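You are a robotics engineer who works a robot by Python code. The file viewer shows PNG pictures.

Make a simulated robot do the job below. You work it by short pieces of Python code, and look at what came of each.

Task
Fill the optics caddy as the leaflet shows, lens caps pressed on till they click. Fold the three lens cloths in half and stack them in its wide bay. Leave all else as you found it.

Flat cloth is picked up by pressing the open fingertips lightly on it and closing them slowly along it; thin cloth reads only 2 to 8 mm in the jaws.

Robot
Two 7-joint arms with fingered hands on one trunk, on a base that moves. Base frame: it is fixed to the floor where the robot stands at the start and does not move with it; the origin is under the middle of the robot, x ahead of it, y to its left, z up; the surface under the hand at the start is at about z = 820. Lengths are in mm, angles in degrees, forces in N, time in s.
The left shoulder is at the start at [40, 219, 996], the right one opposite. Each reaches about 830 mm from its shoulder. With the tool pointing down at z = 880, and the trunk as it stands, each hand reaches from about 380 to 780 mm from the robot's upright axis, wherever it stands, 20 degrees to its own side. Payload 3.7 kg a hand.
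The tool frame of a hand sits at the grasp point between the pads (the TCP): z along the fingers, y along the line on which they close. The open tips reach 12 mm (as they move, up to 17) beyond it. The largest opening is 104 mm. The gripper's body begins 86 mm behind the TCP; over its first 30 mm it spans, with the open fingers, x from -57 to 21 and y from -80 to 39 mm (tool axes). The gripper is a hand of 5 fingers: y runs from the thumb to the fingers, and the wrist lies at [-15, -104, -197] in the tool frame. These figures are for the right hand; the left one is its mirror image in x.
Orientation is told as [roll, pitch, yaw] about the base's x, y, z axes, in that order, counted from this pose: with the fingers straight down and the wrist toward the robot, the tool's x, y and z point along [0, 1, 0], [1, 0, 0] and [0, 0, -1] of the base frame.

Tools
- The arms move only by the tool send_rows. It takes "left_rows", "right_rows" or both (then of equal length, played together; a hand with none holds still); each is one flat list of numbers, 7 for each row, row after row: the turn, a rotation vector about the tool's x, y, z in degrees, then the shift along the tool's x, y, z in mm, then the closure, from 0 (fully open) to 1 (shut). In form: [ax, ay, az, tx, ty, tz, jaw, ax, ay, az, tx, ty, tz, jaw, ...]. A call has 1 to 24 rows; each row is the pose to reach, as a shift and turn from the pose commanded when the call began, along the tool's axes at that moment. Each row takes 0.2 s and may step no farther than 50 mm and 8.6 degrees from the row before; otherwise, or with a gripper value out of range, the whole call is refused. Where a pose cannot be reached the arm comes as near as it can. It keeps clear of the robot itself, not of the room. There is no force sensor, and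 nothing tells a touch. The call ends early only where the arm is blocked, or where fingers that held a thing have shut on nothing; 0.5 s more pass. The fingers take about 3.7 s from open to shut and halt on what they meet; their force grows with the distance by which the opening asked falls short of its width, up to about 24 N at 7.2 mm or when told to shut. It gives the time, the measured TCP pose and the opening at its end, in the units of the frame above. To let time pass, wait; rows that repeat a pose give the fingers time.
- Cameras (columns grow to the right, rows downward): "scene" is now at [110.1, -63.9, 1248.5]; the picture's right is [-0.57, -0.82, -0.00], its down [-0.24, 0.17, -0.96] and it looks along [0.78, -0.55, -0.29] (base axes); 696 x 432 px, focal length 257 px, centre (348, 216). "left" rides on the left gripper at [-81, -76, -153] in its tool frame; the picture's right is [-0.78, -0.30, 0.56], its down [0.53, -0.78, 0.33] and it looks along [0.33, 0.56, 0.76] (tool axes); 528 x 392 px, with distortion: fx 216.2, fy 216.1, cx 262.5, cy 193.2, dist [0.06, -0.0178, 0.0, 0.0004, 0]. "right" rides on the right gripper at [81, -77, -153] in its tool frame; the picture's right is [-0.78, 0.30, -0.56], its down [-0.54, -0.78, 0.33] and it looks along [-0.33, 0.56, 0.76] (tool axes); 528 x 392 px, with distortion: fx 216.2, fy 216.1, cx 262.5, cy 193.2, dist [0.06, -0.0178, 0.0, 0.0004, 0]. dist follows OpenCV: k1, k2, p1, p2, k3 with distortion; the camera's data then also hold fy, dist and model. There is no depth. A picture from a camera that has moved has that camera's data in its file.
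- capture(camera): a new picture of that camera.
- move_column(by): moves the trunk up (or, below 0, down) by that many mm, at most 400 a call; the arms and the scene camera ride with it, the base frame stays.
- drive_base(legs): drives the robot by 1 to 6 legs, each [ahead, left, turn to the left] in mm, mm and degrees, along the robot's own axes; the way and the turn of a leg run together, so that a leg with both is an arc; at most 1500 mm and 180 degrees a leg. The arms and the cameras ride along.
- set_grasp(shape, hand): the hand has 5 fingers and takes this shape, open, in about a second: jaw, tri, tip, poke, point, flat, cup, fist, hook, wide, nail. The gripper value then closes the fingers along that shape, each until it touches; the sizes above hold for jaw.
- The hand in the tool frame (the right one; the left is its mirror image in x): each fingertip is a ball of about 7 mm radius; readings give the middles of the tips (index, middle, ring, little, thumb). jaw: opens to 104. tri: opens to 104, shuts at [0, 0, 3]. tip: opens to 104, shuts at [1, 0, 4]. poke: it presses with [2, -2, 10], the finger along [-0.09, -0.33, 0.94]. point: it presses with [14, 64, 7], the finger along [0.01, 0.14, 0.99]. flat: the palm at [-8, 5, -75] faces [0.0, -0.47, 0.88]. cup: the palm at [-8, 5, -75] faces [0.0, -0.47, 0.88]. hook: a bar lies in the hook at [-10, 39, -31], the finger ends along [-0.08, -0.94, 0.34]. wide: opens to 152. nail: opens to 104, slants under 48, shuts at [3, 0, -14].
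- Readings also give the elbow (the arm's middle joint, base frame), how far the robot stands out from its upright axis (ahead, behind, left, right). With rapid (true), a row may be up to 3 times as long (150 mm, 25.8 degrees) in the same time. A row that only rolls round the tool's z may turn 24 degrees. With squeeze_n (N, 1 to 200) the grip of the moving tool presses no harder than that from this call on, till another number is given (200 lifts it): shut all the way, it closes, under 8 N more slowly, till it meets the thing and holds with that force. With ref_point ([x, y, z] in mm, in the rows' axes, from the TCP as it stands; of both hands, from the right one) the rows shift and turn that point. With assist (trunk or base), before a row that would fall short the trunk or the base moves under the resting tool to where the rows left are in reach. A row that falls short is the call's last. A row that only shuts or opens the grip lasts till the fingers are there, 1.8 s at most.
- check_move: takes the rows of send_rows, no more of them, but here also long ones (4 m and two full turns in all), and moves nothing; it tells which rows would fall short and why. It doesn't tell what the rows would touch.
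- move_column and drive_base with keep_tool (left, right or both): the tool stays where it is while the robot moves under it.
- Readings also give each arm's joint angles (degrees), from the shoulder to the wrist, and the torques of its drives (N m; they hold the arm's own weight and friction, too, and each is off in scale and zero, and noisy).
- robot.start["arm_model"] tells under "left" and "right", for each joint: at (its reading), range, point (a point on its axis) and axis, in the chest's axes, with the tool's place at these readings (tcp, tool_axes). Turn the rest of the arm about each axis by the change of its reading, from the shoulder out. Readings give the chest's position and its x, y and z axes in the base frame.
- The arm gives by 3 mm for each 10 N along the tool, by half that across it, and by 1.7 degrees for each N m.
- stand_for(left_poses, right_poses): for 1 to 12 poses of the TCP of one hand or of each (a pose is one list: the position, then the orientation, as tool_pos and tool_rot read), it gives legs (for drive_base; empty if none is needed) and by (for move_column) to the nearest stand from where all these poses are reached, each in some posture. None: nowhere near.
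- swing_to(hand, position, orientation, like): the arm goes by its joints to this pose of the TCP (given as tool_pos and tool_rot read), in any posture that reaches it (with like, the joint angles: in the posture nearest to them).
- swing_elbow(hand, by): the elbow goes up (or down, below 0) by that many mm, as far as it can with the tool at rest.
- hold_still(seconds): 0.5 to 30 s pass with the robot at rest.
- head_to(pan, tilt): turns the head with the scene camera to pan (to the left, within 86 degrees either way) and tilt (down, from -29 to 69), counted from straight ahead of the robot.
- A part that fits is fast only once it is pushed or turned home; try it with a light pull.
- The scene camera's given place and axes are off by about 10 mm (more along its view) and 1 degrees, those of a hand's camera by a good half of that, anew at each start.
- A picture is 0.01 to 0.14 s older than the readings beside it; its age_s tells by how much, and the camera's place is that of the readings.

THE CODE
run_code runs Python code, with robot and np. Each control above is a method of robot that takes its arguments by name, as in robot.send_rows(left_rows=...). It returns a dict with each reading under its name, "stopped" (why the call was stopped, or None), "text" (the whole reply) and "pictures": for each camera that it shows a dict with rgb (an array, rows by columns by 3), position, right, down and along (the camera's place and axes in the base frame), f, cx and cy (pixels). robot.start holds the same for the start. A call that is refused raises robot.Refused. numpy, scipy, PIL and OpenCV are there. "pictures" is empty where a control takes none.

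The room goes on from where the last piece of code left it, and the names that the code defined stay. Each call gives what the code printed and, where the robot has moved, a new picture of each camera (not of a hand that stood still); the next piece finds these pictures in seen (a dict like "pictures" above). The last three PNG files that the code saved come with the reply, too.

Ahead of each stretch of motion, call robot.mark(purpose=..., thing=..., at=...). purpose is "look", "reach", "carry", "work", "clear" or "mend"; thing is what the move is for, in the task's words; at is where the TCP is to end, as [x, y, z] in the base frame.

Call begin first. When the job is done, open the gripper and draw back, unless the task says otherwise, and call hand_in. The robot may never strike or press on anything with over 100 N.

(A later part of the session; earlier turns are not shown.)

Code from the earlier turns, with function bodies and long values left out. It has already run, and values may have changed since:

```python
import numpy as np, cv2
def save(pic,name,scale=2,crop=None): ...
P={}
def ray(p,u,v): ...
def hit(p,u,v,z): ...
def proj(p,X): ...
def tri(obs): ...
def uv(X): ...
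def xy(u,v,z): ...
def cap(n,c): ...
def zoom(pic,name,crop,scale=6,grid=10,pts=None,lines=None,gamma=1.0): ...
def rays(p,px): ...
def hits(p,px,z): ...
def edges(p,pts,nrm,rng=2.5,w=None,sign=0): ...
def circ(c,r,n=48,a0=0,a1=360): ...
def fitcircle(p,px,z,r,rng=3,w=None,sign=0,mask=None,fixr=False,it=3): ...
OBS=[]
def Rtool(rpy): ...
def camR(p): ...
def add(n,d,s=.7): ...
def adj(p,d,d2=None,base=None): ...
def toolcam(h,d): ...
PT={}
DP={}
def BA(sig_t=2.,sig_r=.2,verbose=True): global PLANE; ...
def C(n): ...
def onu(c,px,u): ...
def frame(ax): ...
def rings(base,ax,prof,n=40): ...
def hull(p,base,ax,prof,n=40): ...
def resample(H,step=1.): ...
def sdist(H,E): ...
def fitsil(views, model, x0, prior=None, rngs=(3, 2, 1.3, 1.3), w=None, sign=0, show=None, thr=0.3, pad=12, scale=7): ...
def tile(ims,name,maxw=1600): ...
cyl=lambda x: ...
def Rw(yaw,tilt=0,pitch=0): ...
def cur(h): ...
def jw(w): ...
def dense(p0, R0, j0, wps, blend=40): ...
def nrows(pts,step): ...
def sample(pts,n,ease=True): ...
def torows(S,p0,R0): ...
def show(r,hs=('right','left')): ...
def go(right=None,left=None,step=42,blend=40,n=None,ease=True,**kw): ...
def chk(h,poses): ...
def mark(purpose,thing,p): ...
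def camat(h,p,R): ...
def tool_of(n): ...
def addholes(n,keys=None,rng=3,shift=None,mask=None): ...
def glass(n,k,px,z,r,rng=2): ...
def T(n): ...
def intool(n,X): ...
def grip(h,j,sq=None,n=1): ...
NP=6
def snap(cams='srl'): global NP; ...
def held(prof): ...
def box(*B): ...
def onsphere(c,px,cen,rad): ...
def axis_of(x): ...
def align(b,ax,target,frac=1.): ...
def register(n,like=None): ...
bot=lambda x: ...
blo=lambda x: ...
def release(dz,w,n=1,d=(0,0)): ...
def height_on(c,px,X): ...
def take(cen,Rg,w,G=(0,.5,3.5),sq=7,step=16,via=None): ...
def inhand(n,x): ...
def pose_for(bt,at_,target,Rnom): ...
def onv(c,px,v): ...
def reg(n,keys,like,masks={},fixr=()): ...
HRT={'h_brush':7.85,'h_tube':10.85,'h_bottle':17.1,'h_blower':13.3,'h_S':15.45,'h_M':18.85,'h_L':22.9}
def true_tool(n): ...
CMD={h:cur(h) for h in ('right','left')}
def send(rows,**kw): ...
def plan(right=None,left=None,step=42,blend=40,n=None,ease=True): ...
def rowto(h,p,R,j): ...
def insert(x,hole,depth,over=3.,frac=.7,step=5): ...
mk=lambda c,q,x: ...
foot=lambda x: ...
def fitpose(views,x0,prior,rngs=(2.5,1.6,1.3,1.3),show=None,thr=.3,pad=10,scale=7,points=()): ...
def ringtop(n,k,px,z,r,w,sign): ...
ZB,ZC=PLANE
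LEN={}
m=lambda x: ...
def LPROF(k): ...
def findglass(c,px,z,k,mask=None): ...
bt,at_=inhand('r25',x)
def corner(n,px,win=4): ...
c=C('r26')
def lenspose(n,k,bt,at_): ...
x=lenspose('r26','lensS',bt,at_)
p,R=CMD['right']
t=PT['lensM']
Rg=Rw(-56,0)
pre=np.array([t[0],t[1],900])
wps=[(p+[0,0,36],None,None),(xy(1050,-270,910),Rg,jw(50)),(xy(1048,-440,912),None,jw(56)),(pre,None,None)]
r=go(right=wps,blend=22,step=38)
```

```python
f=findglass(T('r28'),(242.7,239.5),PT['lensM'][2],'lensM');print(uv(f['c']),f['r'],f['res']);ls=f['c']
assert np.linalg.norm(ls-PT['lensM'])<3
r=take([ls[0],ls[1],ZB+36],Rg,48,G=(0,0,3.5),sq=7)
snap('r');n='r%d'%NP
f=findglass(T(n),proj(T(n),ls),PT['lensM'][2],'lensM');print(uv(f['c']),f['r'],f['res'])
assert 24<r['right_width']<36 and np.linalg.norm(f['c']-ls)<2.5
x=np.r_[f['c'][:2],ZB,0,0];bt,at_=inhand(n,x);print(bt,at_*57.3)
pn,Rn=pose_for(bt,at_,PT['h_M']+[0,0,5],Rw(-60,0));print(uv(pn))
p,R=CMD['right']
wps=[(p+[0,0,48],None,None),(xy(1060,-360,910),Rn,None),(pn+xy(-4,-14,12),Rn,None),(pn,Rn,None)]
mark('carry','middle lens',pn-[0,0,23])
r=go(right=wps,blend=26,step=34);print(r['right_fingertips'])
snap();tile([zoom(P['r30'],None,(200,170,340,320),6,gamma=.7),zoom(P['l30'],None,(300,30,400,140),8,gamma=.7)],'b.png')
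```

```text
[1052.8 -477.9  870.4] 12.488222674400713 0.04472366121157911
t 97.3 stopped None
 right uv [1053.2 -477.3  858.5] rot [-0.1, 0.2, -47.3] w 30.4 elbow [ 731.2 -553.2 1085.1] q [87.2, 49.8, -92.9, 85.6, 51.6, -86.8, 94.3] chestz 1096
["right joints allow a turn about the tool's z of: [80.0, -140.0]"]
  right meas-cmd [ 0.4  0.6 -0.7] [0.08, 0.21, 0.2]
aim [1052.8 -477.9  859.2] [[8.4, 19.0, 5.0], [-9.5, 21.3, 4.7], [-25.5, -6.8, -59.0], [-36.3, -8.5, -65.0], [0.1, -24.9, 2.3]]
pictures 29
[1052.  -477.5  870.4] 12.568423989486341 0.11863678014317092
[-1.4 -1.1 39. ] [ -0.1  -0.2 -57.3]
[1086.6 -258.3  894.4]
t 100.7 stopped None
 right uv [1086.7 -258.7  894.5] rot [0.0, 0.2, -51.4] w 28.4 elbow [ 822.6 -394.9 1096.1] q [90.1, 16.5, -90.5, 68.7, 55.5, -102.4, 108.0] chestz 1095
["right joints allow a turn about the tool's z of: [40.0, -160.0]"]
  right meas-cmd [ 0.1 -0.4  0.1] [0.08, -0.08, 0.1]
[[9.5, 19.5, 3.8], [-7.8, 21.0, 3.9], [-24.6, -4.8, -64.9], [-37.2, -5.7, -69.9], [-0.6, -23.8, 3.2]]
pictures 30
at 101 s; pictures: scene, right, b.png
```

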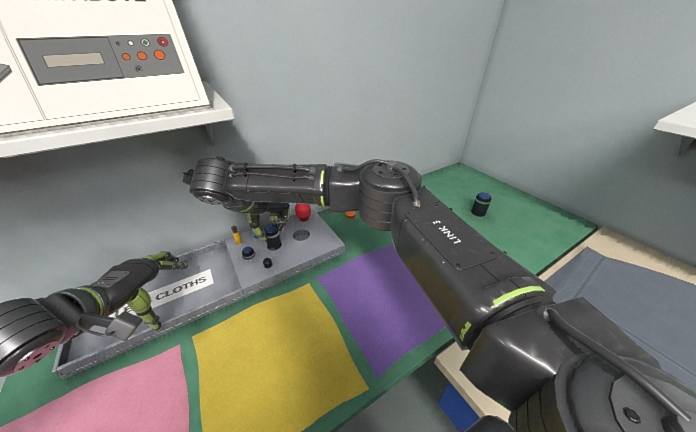

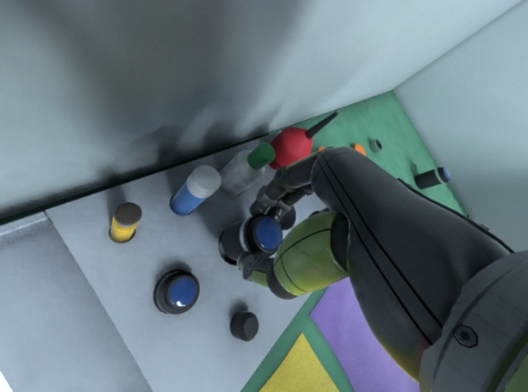

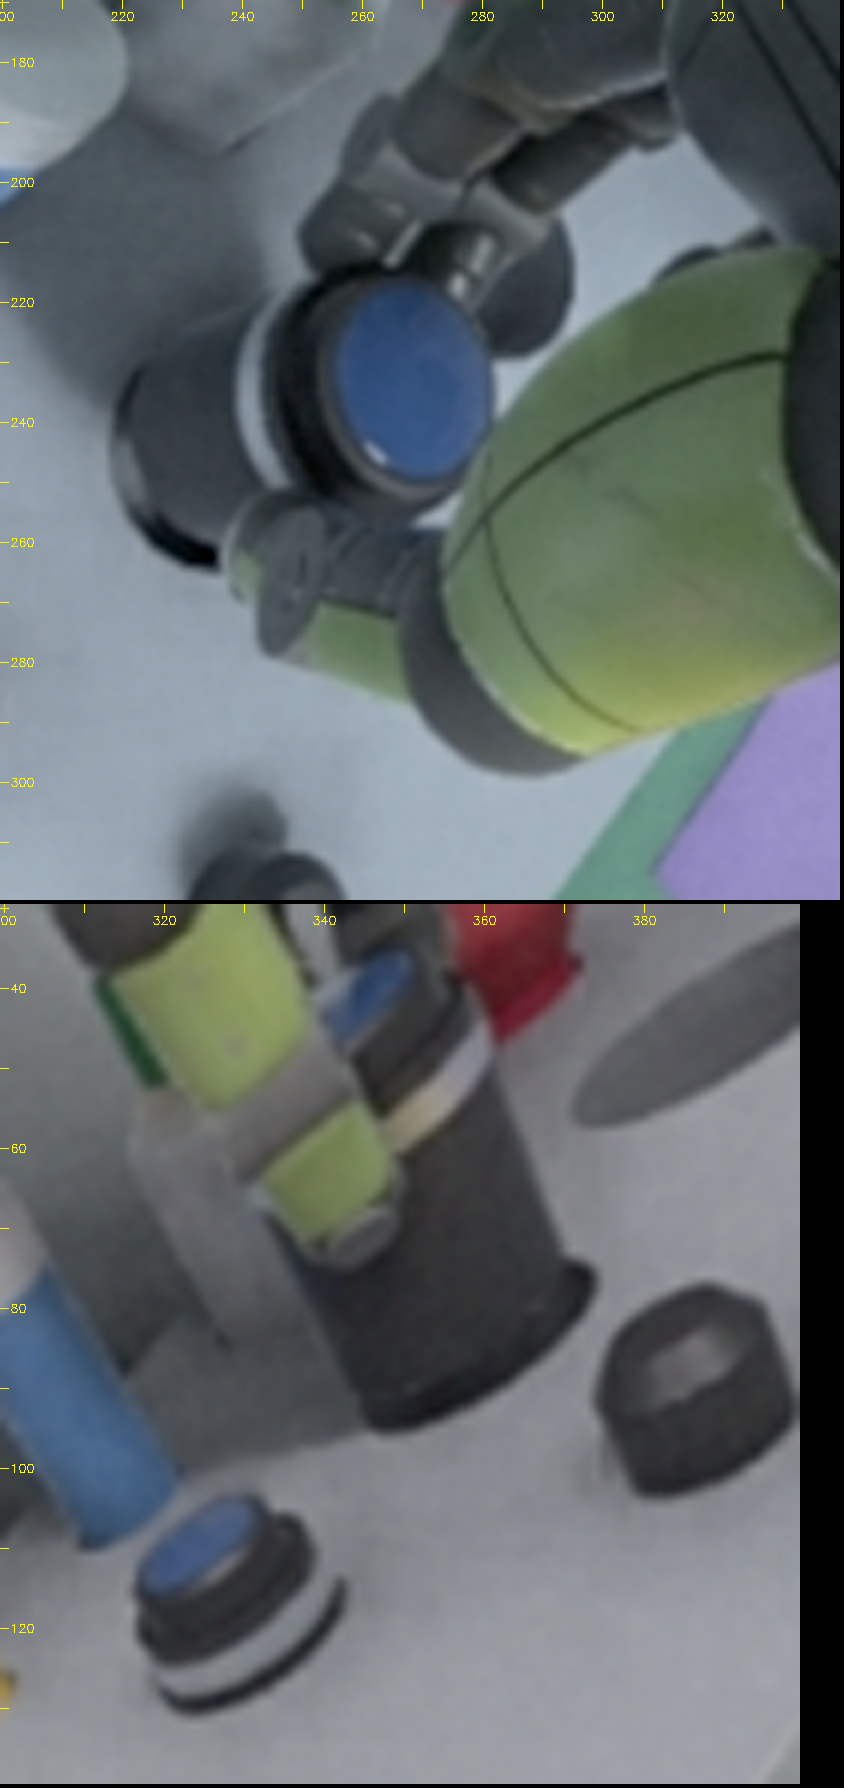

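```python
add('r30',dict(c_vFL=(308.3,314.7)),.7);add('r30',dict(c_yFR=(301.7,332.3)),1.5)
reg('r30',['h_M','h_L'],'r26',{'h_M':lambda q:(q[:,1]>243)&(q[:,0]<234),'h_L':lambda q:(q[:,0]>284)&(q[:,1]>209)})
reg('l30',['h_L','h_M'],'l26',{'h_M':lambda q:(q[:,1]-75)>(373-q[:,0])*.68})
x=lenspose('r30','lensM',bt,at_);print('by in-hand',uv(x[:3]-PT['h_M']),x[3:])
def overlay(ns,x,prof,hole,rh,name='a.png',sc=9):
    ims=[]
    for n in ns:
        h=hull(C(n),x[:3],axis_of(x),prof);ims.append(zoom(C(n),None,(*(h.min(0)-12),*(h.max(0)+12)),sc,gamma=.55,lines=[h,proj(C(n),circ(hole,rh))]))
    tile(ims,name)
overlay(('r30','l30'),x,LPROF('lensM'),PT['h_M'],HRT['h_M'])
DK=([1,1,1],1)
x2,res=fitpose([(C('l30'),box((357,50,372,72),(335,78,345,88)),LPROF('lensM'),*DK),(C('r30'),box((218,243,226,252)),LPROF('lensM'),*DK)],x,[3,3,1,2,2],rngs=(1.5,1.3),points=[(C('r30'),findglass(C('r30'),(268.5,232.5),x[2]+50.7,'lensM')['px'],50.7,.3)]);print('fit',uv(x2[:3]-PT['h_M']),x2[3:],res)
```

```text
reg r30 [-0.01, 0.01, 0.03, -0.25, -0.23, 1.03] rms 0.49
['h_M d37.7 res0.10 n11', 'h_L d45.8 res0.09 n13']
reg r30 [-0.01, 0.01, 0.03, -0.26, -0.23, 1.03] rms 0.49
reg l30 [0.03, 0.02, 0.01, -0.36, 0.97, -0.36] rms 0.04
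['h_L d45.6 res0.17 n48', 'h_M d37.7 res0.12 n24']
reg l30 [0.03, 0.02, 0.01, -0.36, 0.96, -0.36] rms 0.04
glass shift [ 0.1 -0.2  0. ] r 12.37
by in-hand [ 0.7 -0.6  6.5] [-0.1 -0.1]
fit [ 2.1 -0.7  6.8] [-1.4 -0.1] [-0.19, 0.05, array([-0., -0.])]
at 101 s; pictures: a.png
```

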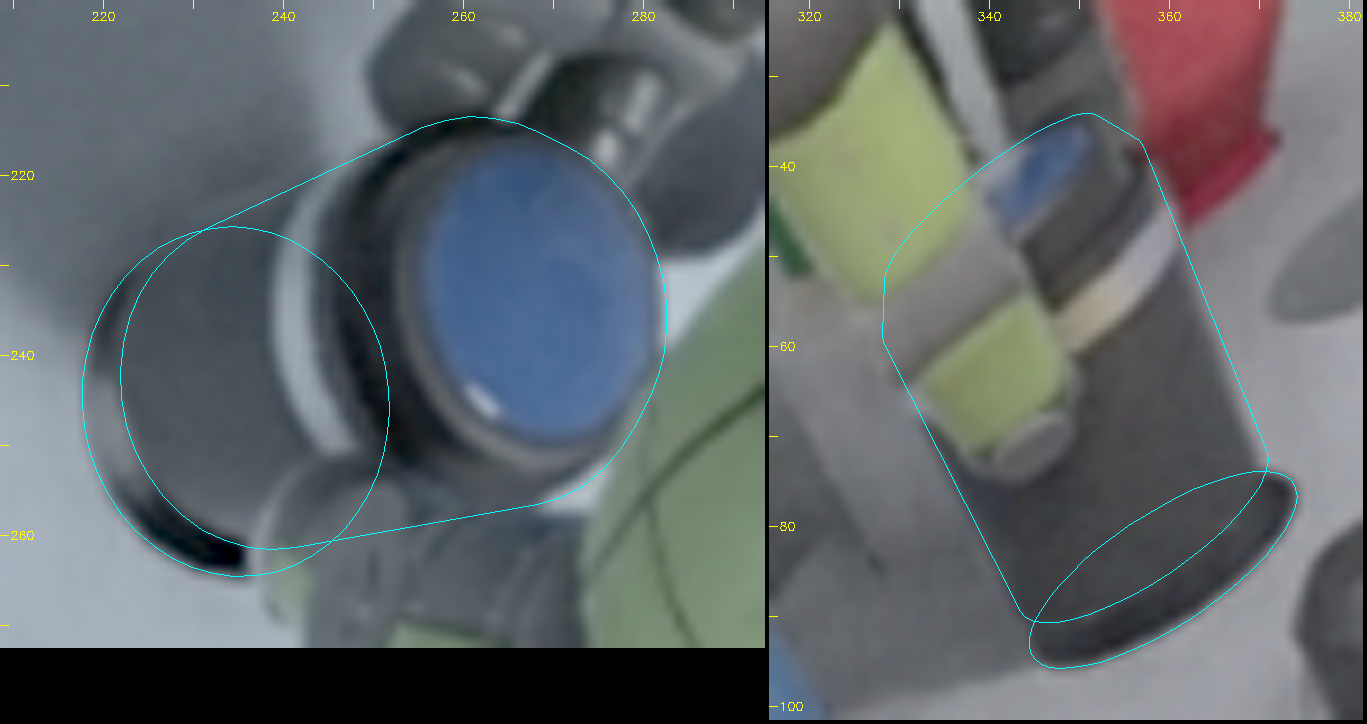

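```python
x=np.r_[PT['h_M']+xy(1.8,-.8,6.7),-1.1,0]
r=insert(x,PT['h_M'],18.3,over=3);print(r['right_fingertips'])
snap('rl');tile([zoom(P['r31'],None,(200,170,340,320),5,gamma=.7),zoom(P['l31'],None,(300,30,400,140),7,gamma=.7)],'b.png')
```

```text
aim [1085.4 -257.9  869.5]
t 102.4 stopped None
 right uv [1085.1 -257.7  870.2] rot [-0.7, 0.4, -51.4] w 27.1 elbow [ 822.9 -392.8 1083. ] q [87.7, 16.1, -91.0, 68.0, 54.3, -101.2, 108.6] chestz 1095
["right joints allow a turn about the tool's z of: [40.0, -160.0]"]
  right meas-cmd [-0.3  0.1  0.7] [-0.17, -0.09, 0.0]
[[8.4, 19.0, 5.0], [-9.1, 20.8, 4.2], [-25.1, -3.5, -65.1], [-37.2, -5.7, -69.9], [-0.6, -23.8, 3.2]]
pictures 31
at 102 s; pictures: scene, right, b.png
```

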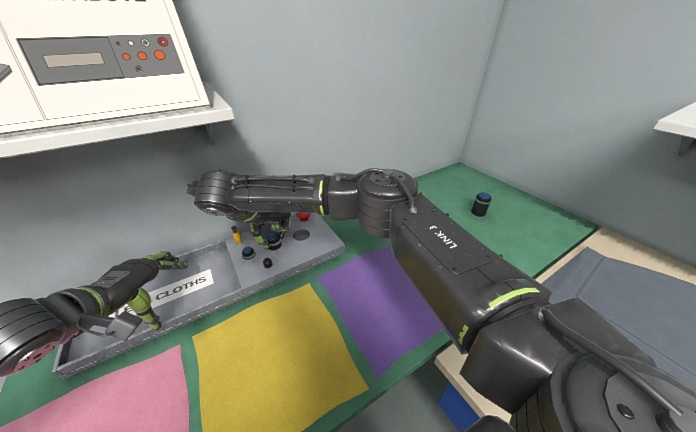

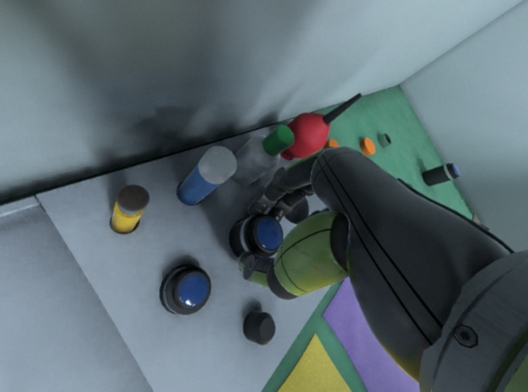

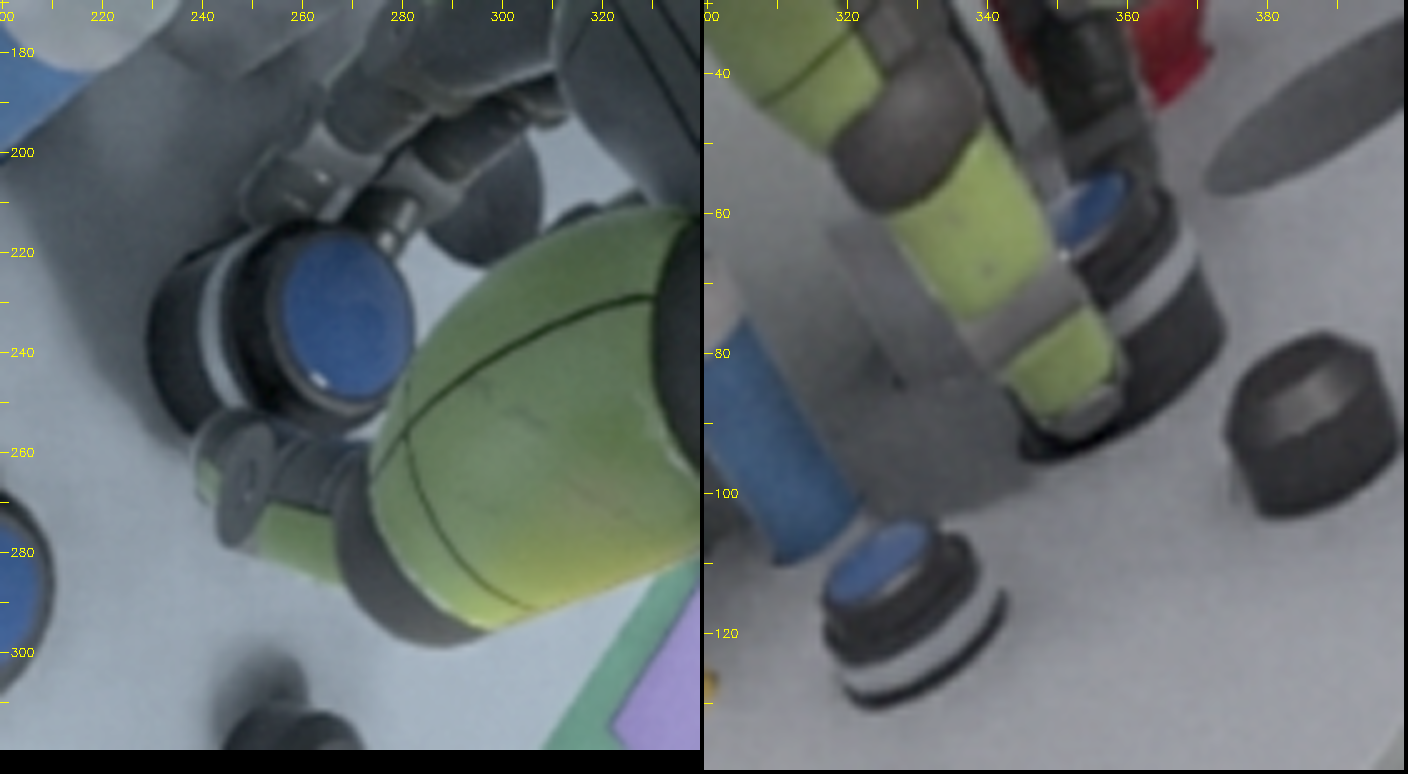

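```python
r=release(.8,47)
p,R=CMD['right'];t=PT['lensL'];Rg=Rw(-58,0)
pre=np.array([t[0],t[1],915]);mark('reach','large lens',np.array([t[0],t[1],ZB+56]))
wps=[(p+[0,0,40],None,None),(xy(1040,-340,922),Rg,jw(54)),(xy(925,-790,930),None,jw(64)),(pre,None,None)]
r=go(right=wps,blend=22,step=42)
snap();zoom(P['r32'],'a.png',(150,150,330,310),5);zoom(P['l32'],'b.png',(280,30,400,150),8)
```

```text
t 104.0 stopped None
 right uv [1085.2 -257.6  869. ] rot [-0.7, 0.4, -51.4] w 47.9 elbow [ 823.1 -393.  1081.9] q [87.6, 16.1, -91.0, 67.9, 54.3, -101.0, 108.6] chestz 1095
["right joints allow a turn about the tool's z of: [40.0, -160.0]"]
  right meas-cmd [-0.1  0.2  0.1] [-0.12, -0.06, 0.0]
t 108.9 stopped None
 right uv [ 906.9 -861.4  913.7] rot [-0.1, 0.0, -49.6] w 62.4 elbow [ 582.9 -632.1 1099.9] q [92.2, 80.5, -89.1, 54.8, 67.1, -61.8, 37.0] chestz 1096
["right joints allow a turn about the tool's z of: [50.0, -50.0]"]
  right meas-cmd [-0.1 -0.4 -1.3] [-0.06, 0.08, -0.1]
pictures 32
at 109 s; pictures: scene, right, a.png, b.png
```

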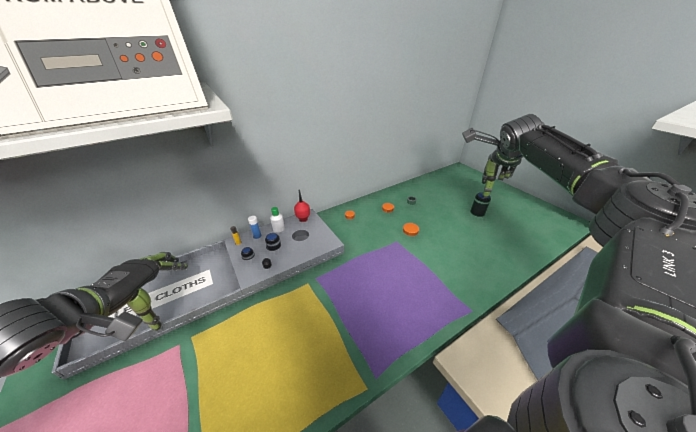

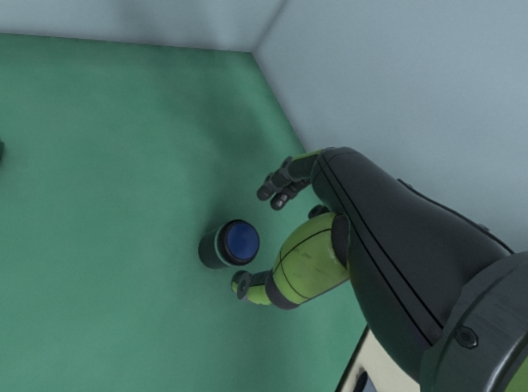

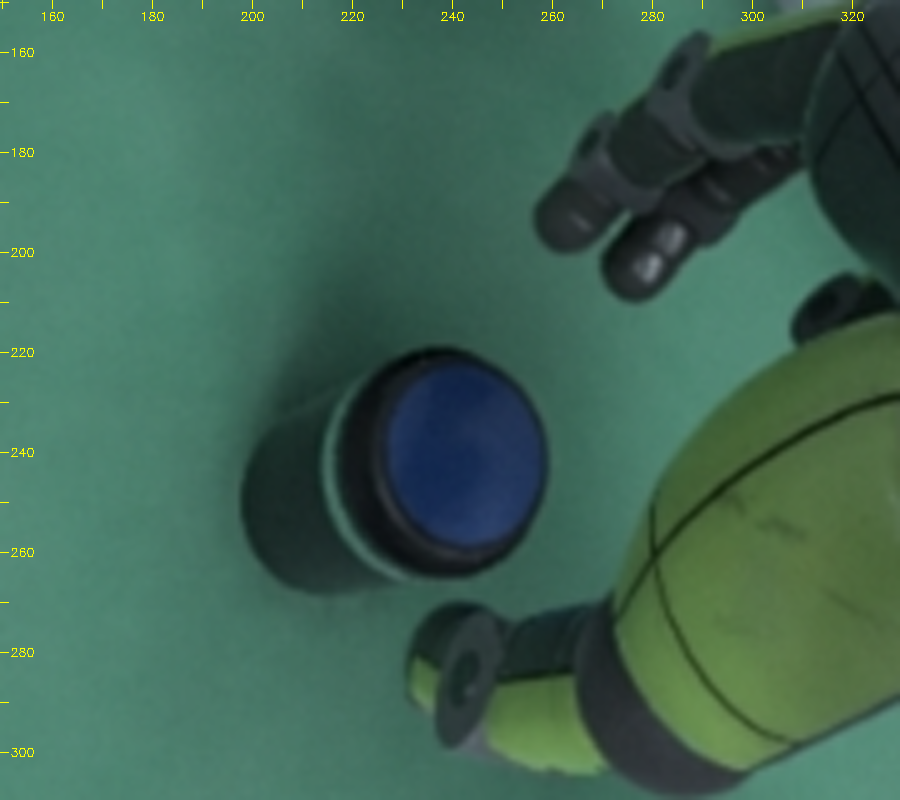

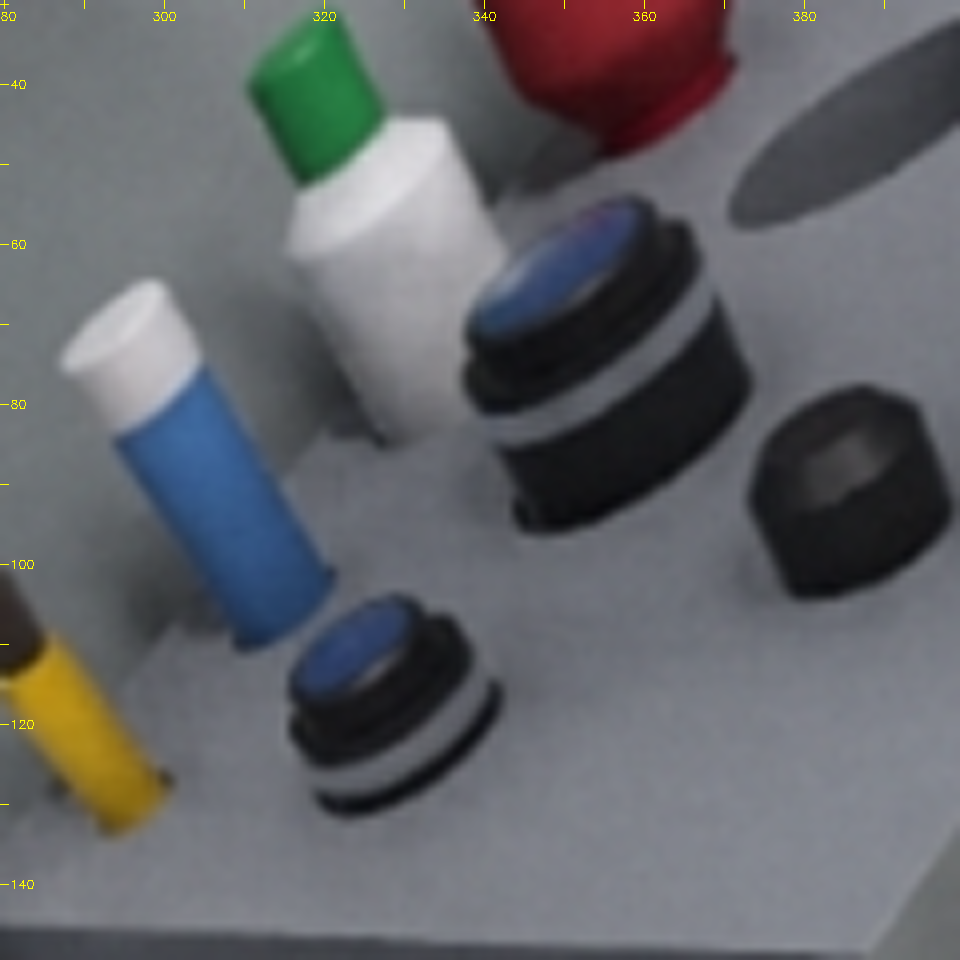

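```python
f=findglass(T('r32'),(242.3,240.3),PT['lensL'][2],'lensL');print(uv(f['c']),f['r'],f['res'])
GN=([0,1,0],1)
x0,res=fitpose([(T('r32'),lambda c,q,x:~((q[:,0]>212)&(q[:,0]<232)),LPROF('lensL'),*GN)],[*f['c'][:2],ZB,0,0],[3,3,3,.05,.05],points=[(T('r32'),f['px'],LEN['lensL']['H'],.3)]);print(uv(x0[:3]),res)
r=take(x0[:3]+[0,0,51.5],Rg,56,G=(0,0,3.5),sq=8)
snap('r');n='r%d'%NP;top=x0[:3]+[0,0,LEN['lensL']['H']]
f=findglass(T(n),proj(T(n),top),top[2],'lensL',mask=lambda q:q[:,0]<279);print(uv(f['c']),f['r'],f['res'])
x,res=fitpose([(T(n),box((200,222,232,270)),LPROF('lensL'),*GN)],x0,[2,2,.3,2,2],points=[(T(n),f['px'],LEN['lensL']['H'],.3)],show='a.png');print(uv(x[:3]),x[3:],res)
bt,at_=inhand(n,x);print(bt,at_*57.3)
```

```text
[ 906.9 -860.8  885.6] 16.528254389826408 0.07701368924553087
[ 906.7 -861.5  819.2] [0.01, array([ 0.3, -0.2])]
t 111.8 stopped None
 right uv [ 906.3 -861.4  873.1] rot [-0.1, 0.0, -49.6] w 36.6 elbow [ 584.1 -632.3 1091.8] q [86.2, 80.5, -90.5, 54.7, 69.1, -55.7, 39.9] chestz 1096
["right joints allow a turn about the tool's z of: [50.0, -50.0]"]
  right meas-cmd [-0.4  0.1 -1.1] [-0.06, 0.08, -0.1]
aim [ 906.7 -861.5  874.2] [[8.1, 25.6, 3.9], [-8.0, 25.9, 4.2], [-25.2, -8.1, -60.7], [-35.3, -8.1, -67.5], [0.2, -28.6, 3.2]]
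pictures 33
[ 907.  -861.6  885.1] 16.553172375556688 0.0993454608401052
[ 907.  -861.8  819.3] [-0.   0.2] [0.02, array([ 0., -0.])]
[-0.2  0.2 54. ] [  0.   -0.2 -57.3]
at 112 s; pictures: scene, right, a.png
```

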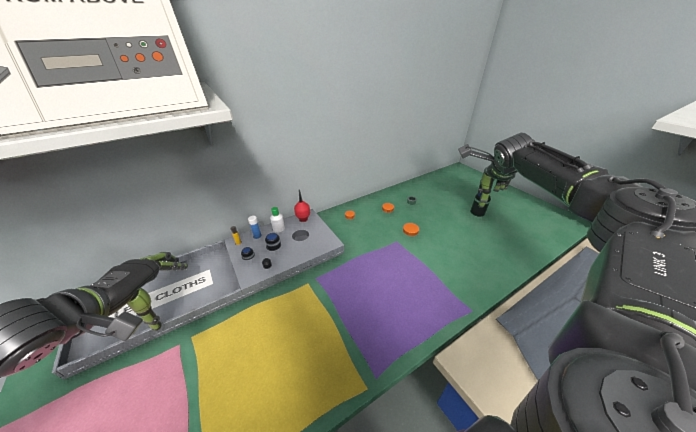

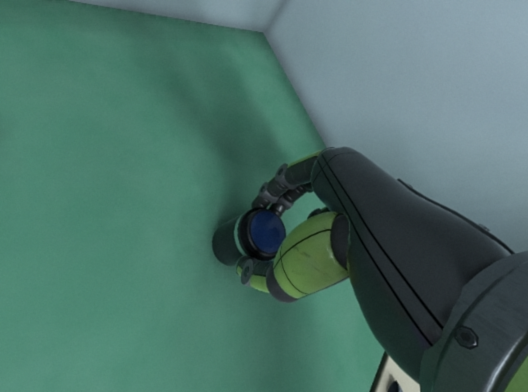

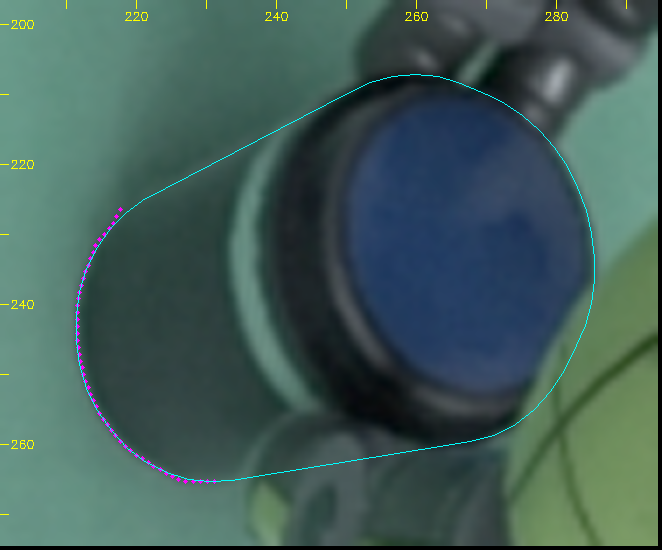

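```python
pn,Rn=pose_for(bt,at_,PT['h_L']+[0,0,4],Rw(-68,0));print(uv(pn))
p,R=CMD['right']
wps=[(p+[0,0,48],None,None),(xy(985,-570,926),None,None),(xy(1052,-375,922),Rn,None),(pn+xy(-8,-8,8),Rn,None),(pn,Rn,None)]
mark('carry','large lens',pn-[0,0,23])
r=go(right=wps,blend=30,step=40);print(r['right_fingertips'])
snap();tile([zoom(P['r34'],None,(190,170,340,320),6,gamma=.7),zoom(P['l34'],None,(320,0,430,110),8,gamma=.7),zoom(P['s34'],None,(260,190,340,260),8,gamma=.7)],'b.png')
```

```text
[1083.9 -333.   908.4]
t 116.4 stopped None
 right uv [1083.6 -333.4  910. ] rot [0.2, 0.3, -59.6] w 36.3 elbow [ 808.  -439.4 1102.1] q [91.0, 24.9, -89.0, 70.8, 55.7, -105.0, 108.7] chestz 1096
["right joints allow a turn about the tool's z of: [40.0, -160.0]"]
  right meas-cmd [-0.3 -0.4  1.6] [0.18, -0.11, -0.1]
[[8.1, 25.6, 3.9], [-8.0, 25.9, 4.2], [-25.1, -6.0, -65.0], [-37.0, -4.7, -70.6], [0.2, -28.6, 3.2]]
pictures 34
at 116 s; pictures: scene, right, b.png
```

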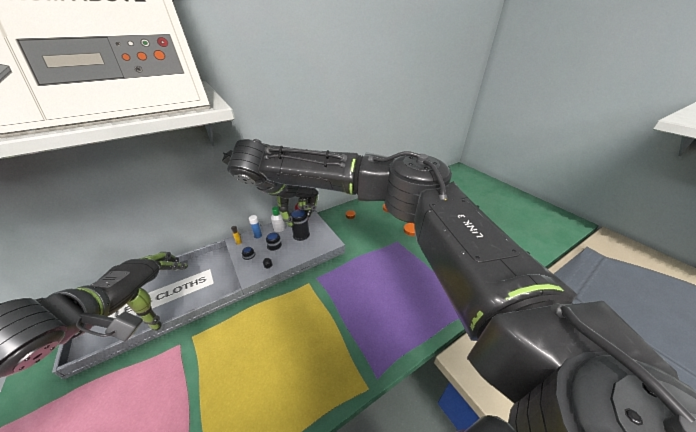

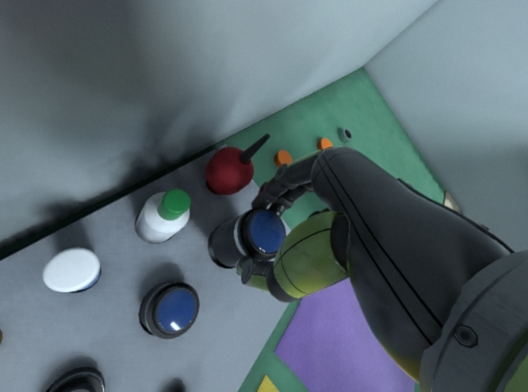

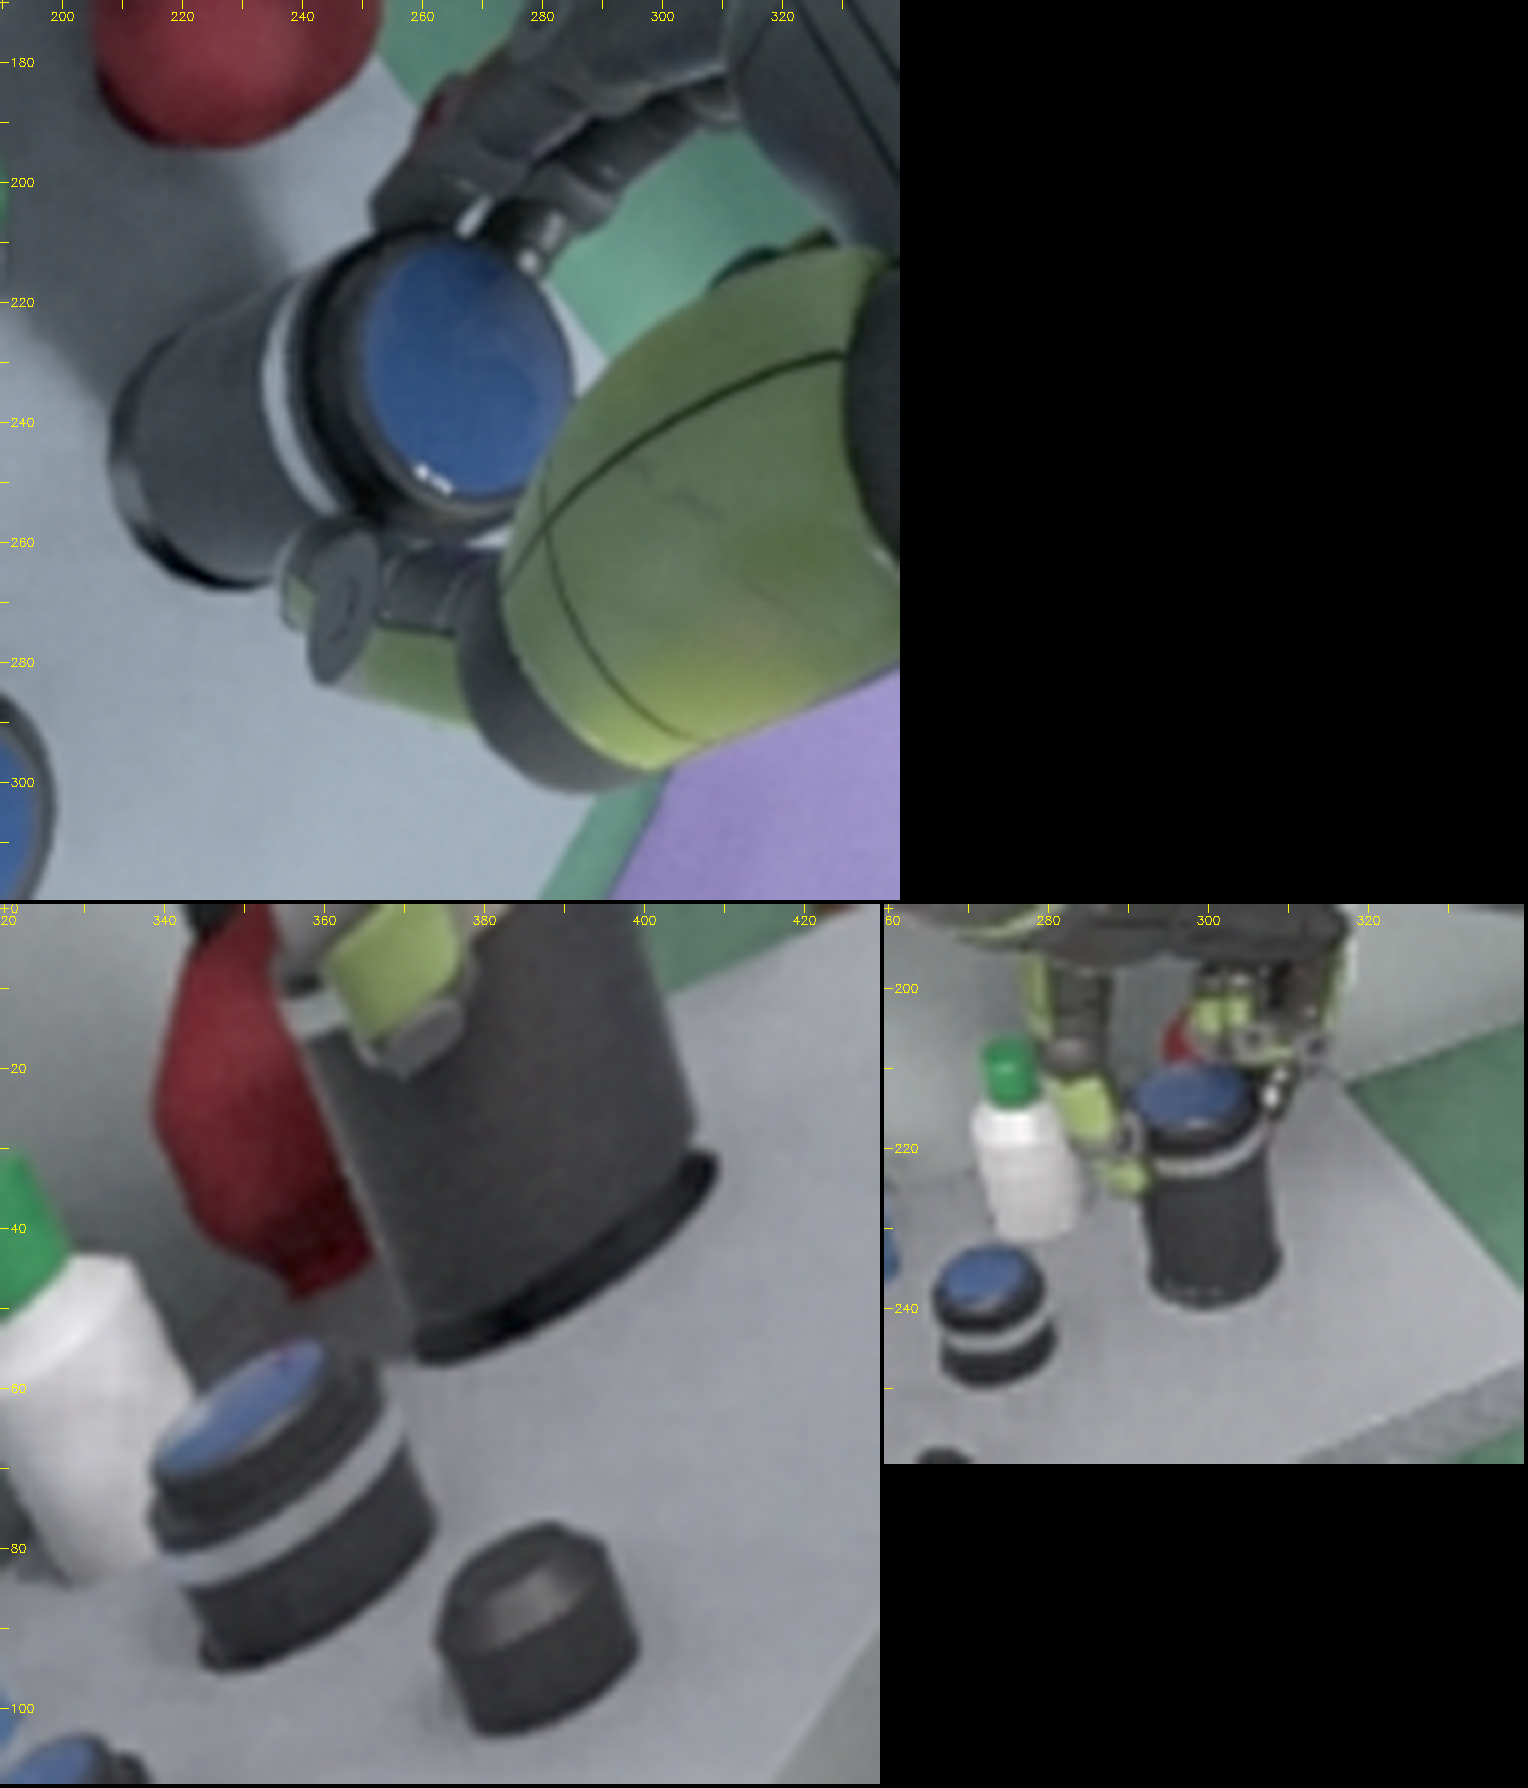

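```python
reg('r34',['h_L'],'r30',{'h_L':lambda q:(q[:,1]>240)&(q[:,0]<233)})
reg('l34',['h_L'],'l30',{'h_L':lambda q:((q[:,1]-32)>(408-q[:,0])*.62)&(q[:,0]>373)})
x=lenspose('r34','lensL',bt,at_);print('by in-hand',uv(x[:3]-PT['h_L']),x[3:])
overlay(('r34','l34'),x,LPROF('lensL'),PT['h_L'],HRT['h_L'],sc=8)
```

```text
reg r34 [-0.0, 0.01, 0.03, -0.23, -0.04, 0.93] rms 0.01
['h_L d45.8 res0.16 n16']
reg r34 [-0.0, 0.01, 0.03, -0.23, -0.03, 0.93] rms 0.01
reg l34 [0.05, 0.03, 0.01, -0.35, 1.08, -0.56] rms 0.01
['h_L d45.8 res0.15 n21']
reg l34 [0.05, 0.03, 0.01, -0.36, 1.08, -0.58] rms 0.01
glass shift [0.5 0.2 0. ] r 16.33
by in-hand [ 0.5 -0.7  6.3] [-0.1 -0.2]
at 116 s; pictures: a.png
```

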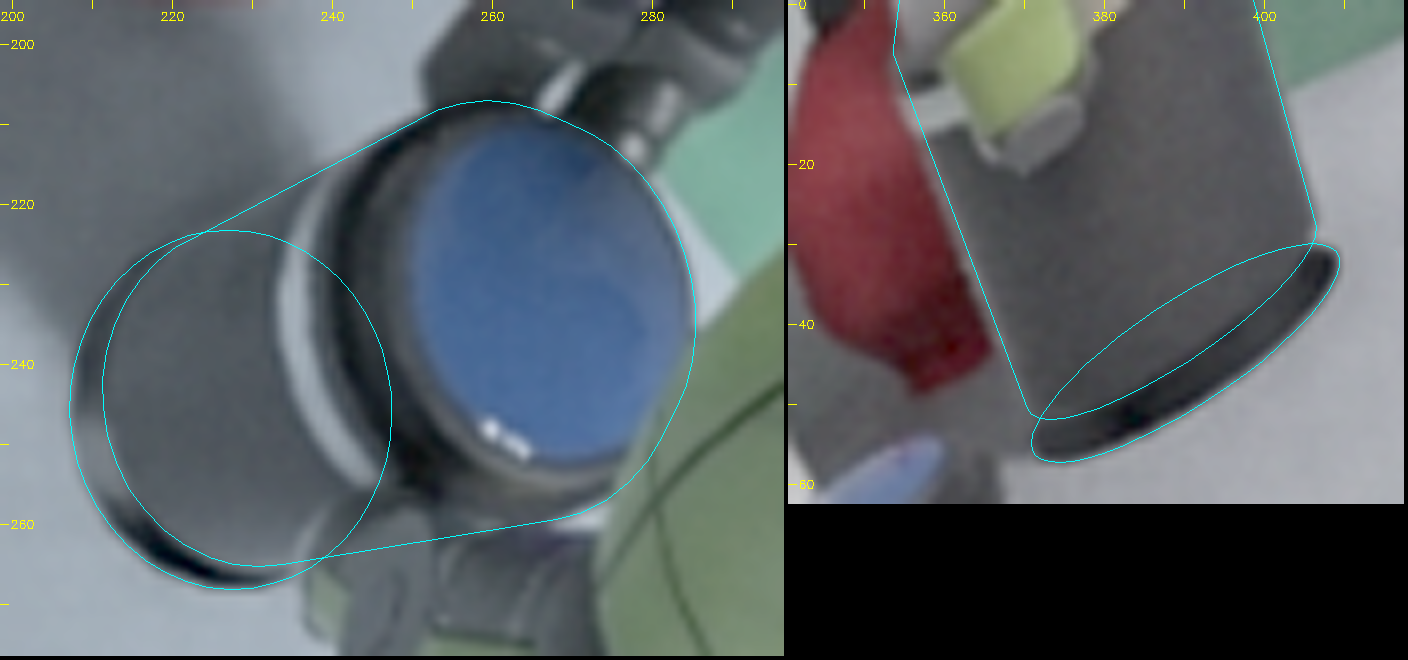

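```python
r=insert(x,PT['h_L'],18.5,over=3);print(r['right_fingertips'])
snap('rl');tile([zoom(P['r35'],None,(190,170,340,320),5,gamma=.7),zoom(P['l35'],None,(320,0,430,110),7,gamma=.7)],'b.png')
```

```text
aim [1083.2 -332.6  885.2]
t 118.1 stopped None
 right uv [1082.5 -332.6  885.7] rot [0.2, 0.3, -59.5] w 37.0 elbow [ 808.2 -439.1 1093.1] q [89.4, 24.9, -91.1, 71.2, 55.8, -102.7, 110.7] chestz 1096
["right joints allow a turn about the tool's z of: [50.0, -160.0]"]
  right meas-cmd [-0.7  0.   0.5] [0.16, -0.05, 0.1]
[[8.1, 25.6, 3.9], [-8.0, 25.9, 4.2], [-25.1, -6.0, -65.0], [-37.0, -4.7, -70.6], [0.8, -28.4, 3.7]]
pictures 35
at 118 s; pictures: scene, right, b.png
```

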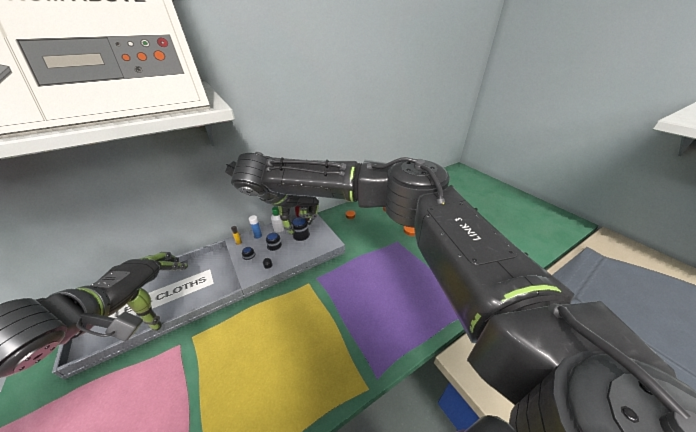

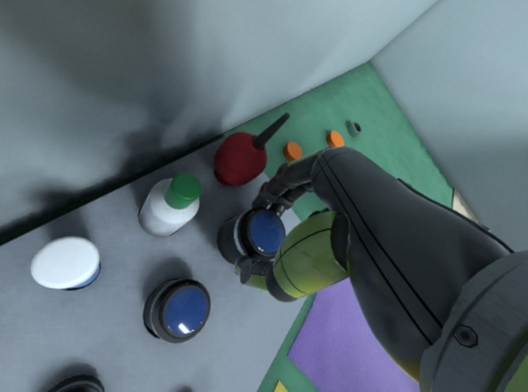

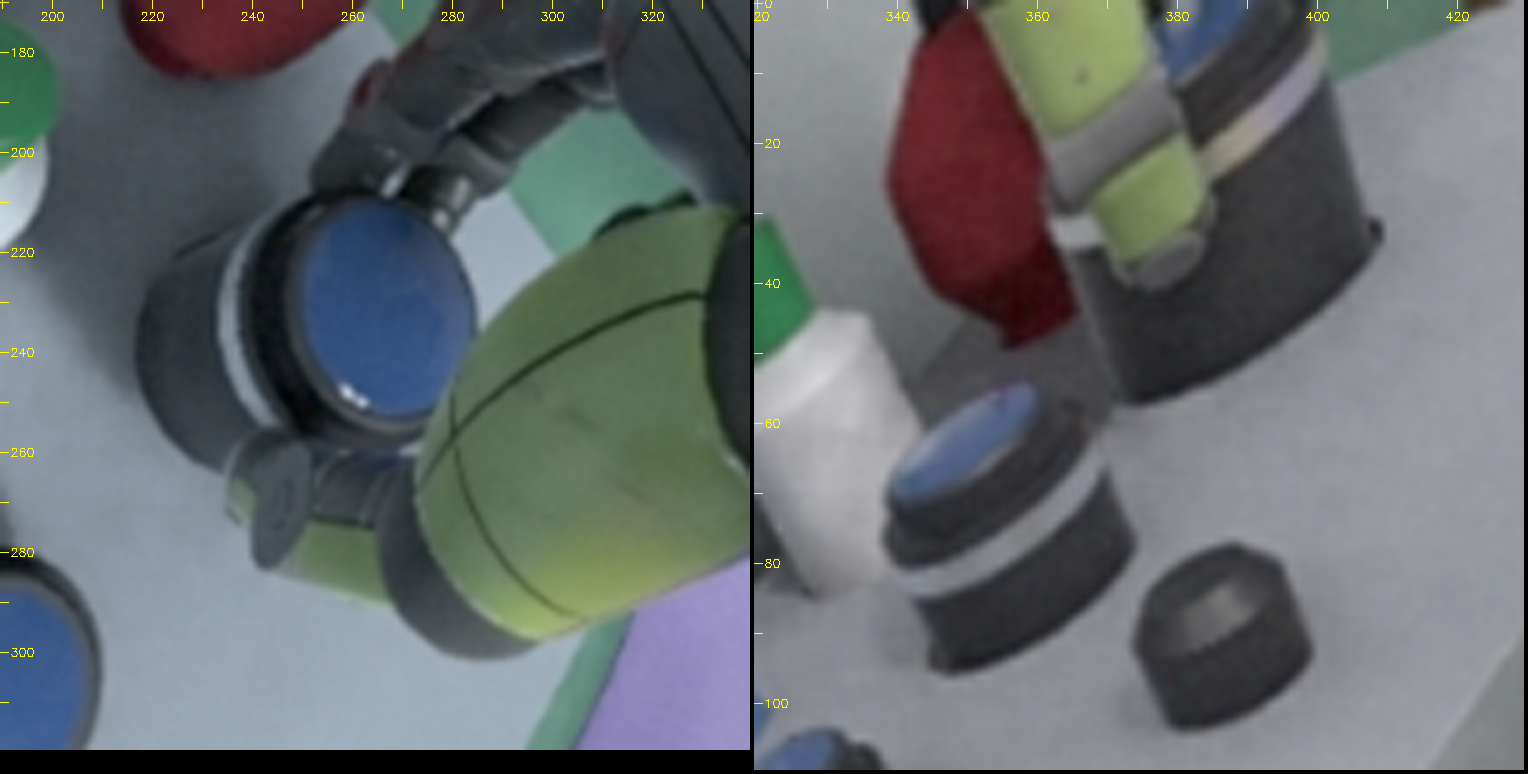

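```python
r=release(.8,54)
snap('rl')
p,R=CMD['right'];t=PT['capS'];Rg=Rw(-48,0,2)
pre=np.array([t[0],t[1],868]);mark('reach','small lens cap',np.array([t[0],t[1],ZB+12]))
wps=[(p+[0,0,32],None,None),(xy(1062,-385,922),None,None),(xy(1075,-460,910),Rg,jw(50)),(pre+xy(-6,6,14),None,None),(pre,None,None)]
r=go(right=wps,blend=18,step=32)
snap();zoom(P['r37'],'a.png',(150,150,330,310),5);zoom(P['l37'],'b.png',(280,0,430,150),7)
```

```text
t 119.6 stopped None
 right uv [1082.9 -332.6  884.9] rot [0.2, 0.3, -59.5] w 54.5 elbow [ 809.  -439.4 1093. ] q [89.3, 24.8, -91.1, 70.9, 55.7, -102.5, 110.6] chestz 1096
["right joints allow a turn about the tool's z of: [40.0, -160.0]"]
  right meas-cmd [-0.1 -0.1  0.4] [0.11, -0.03, 0.07]
pictures 36
t 122.9 stopped None
 right uv [1115.3 -511.6  868.3] rot [0.0, -1.9, -39.6] w 50.2 elbow [ 750.3 -533.7 1087.1] q [87.8, 44.9, -92.7, 67.9, 52.0, -74.5, 77.9] chestz 1096
["right joints allow a turn about the tool's z of: [50.0, -100.0]"]
  right meas-cmd [0.2 0.2 0.3] [0.06, 0.08, -0.1]
pictures 37
at 123 s; pictures: scene, right, a.png, b.png
```

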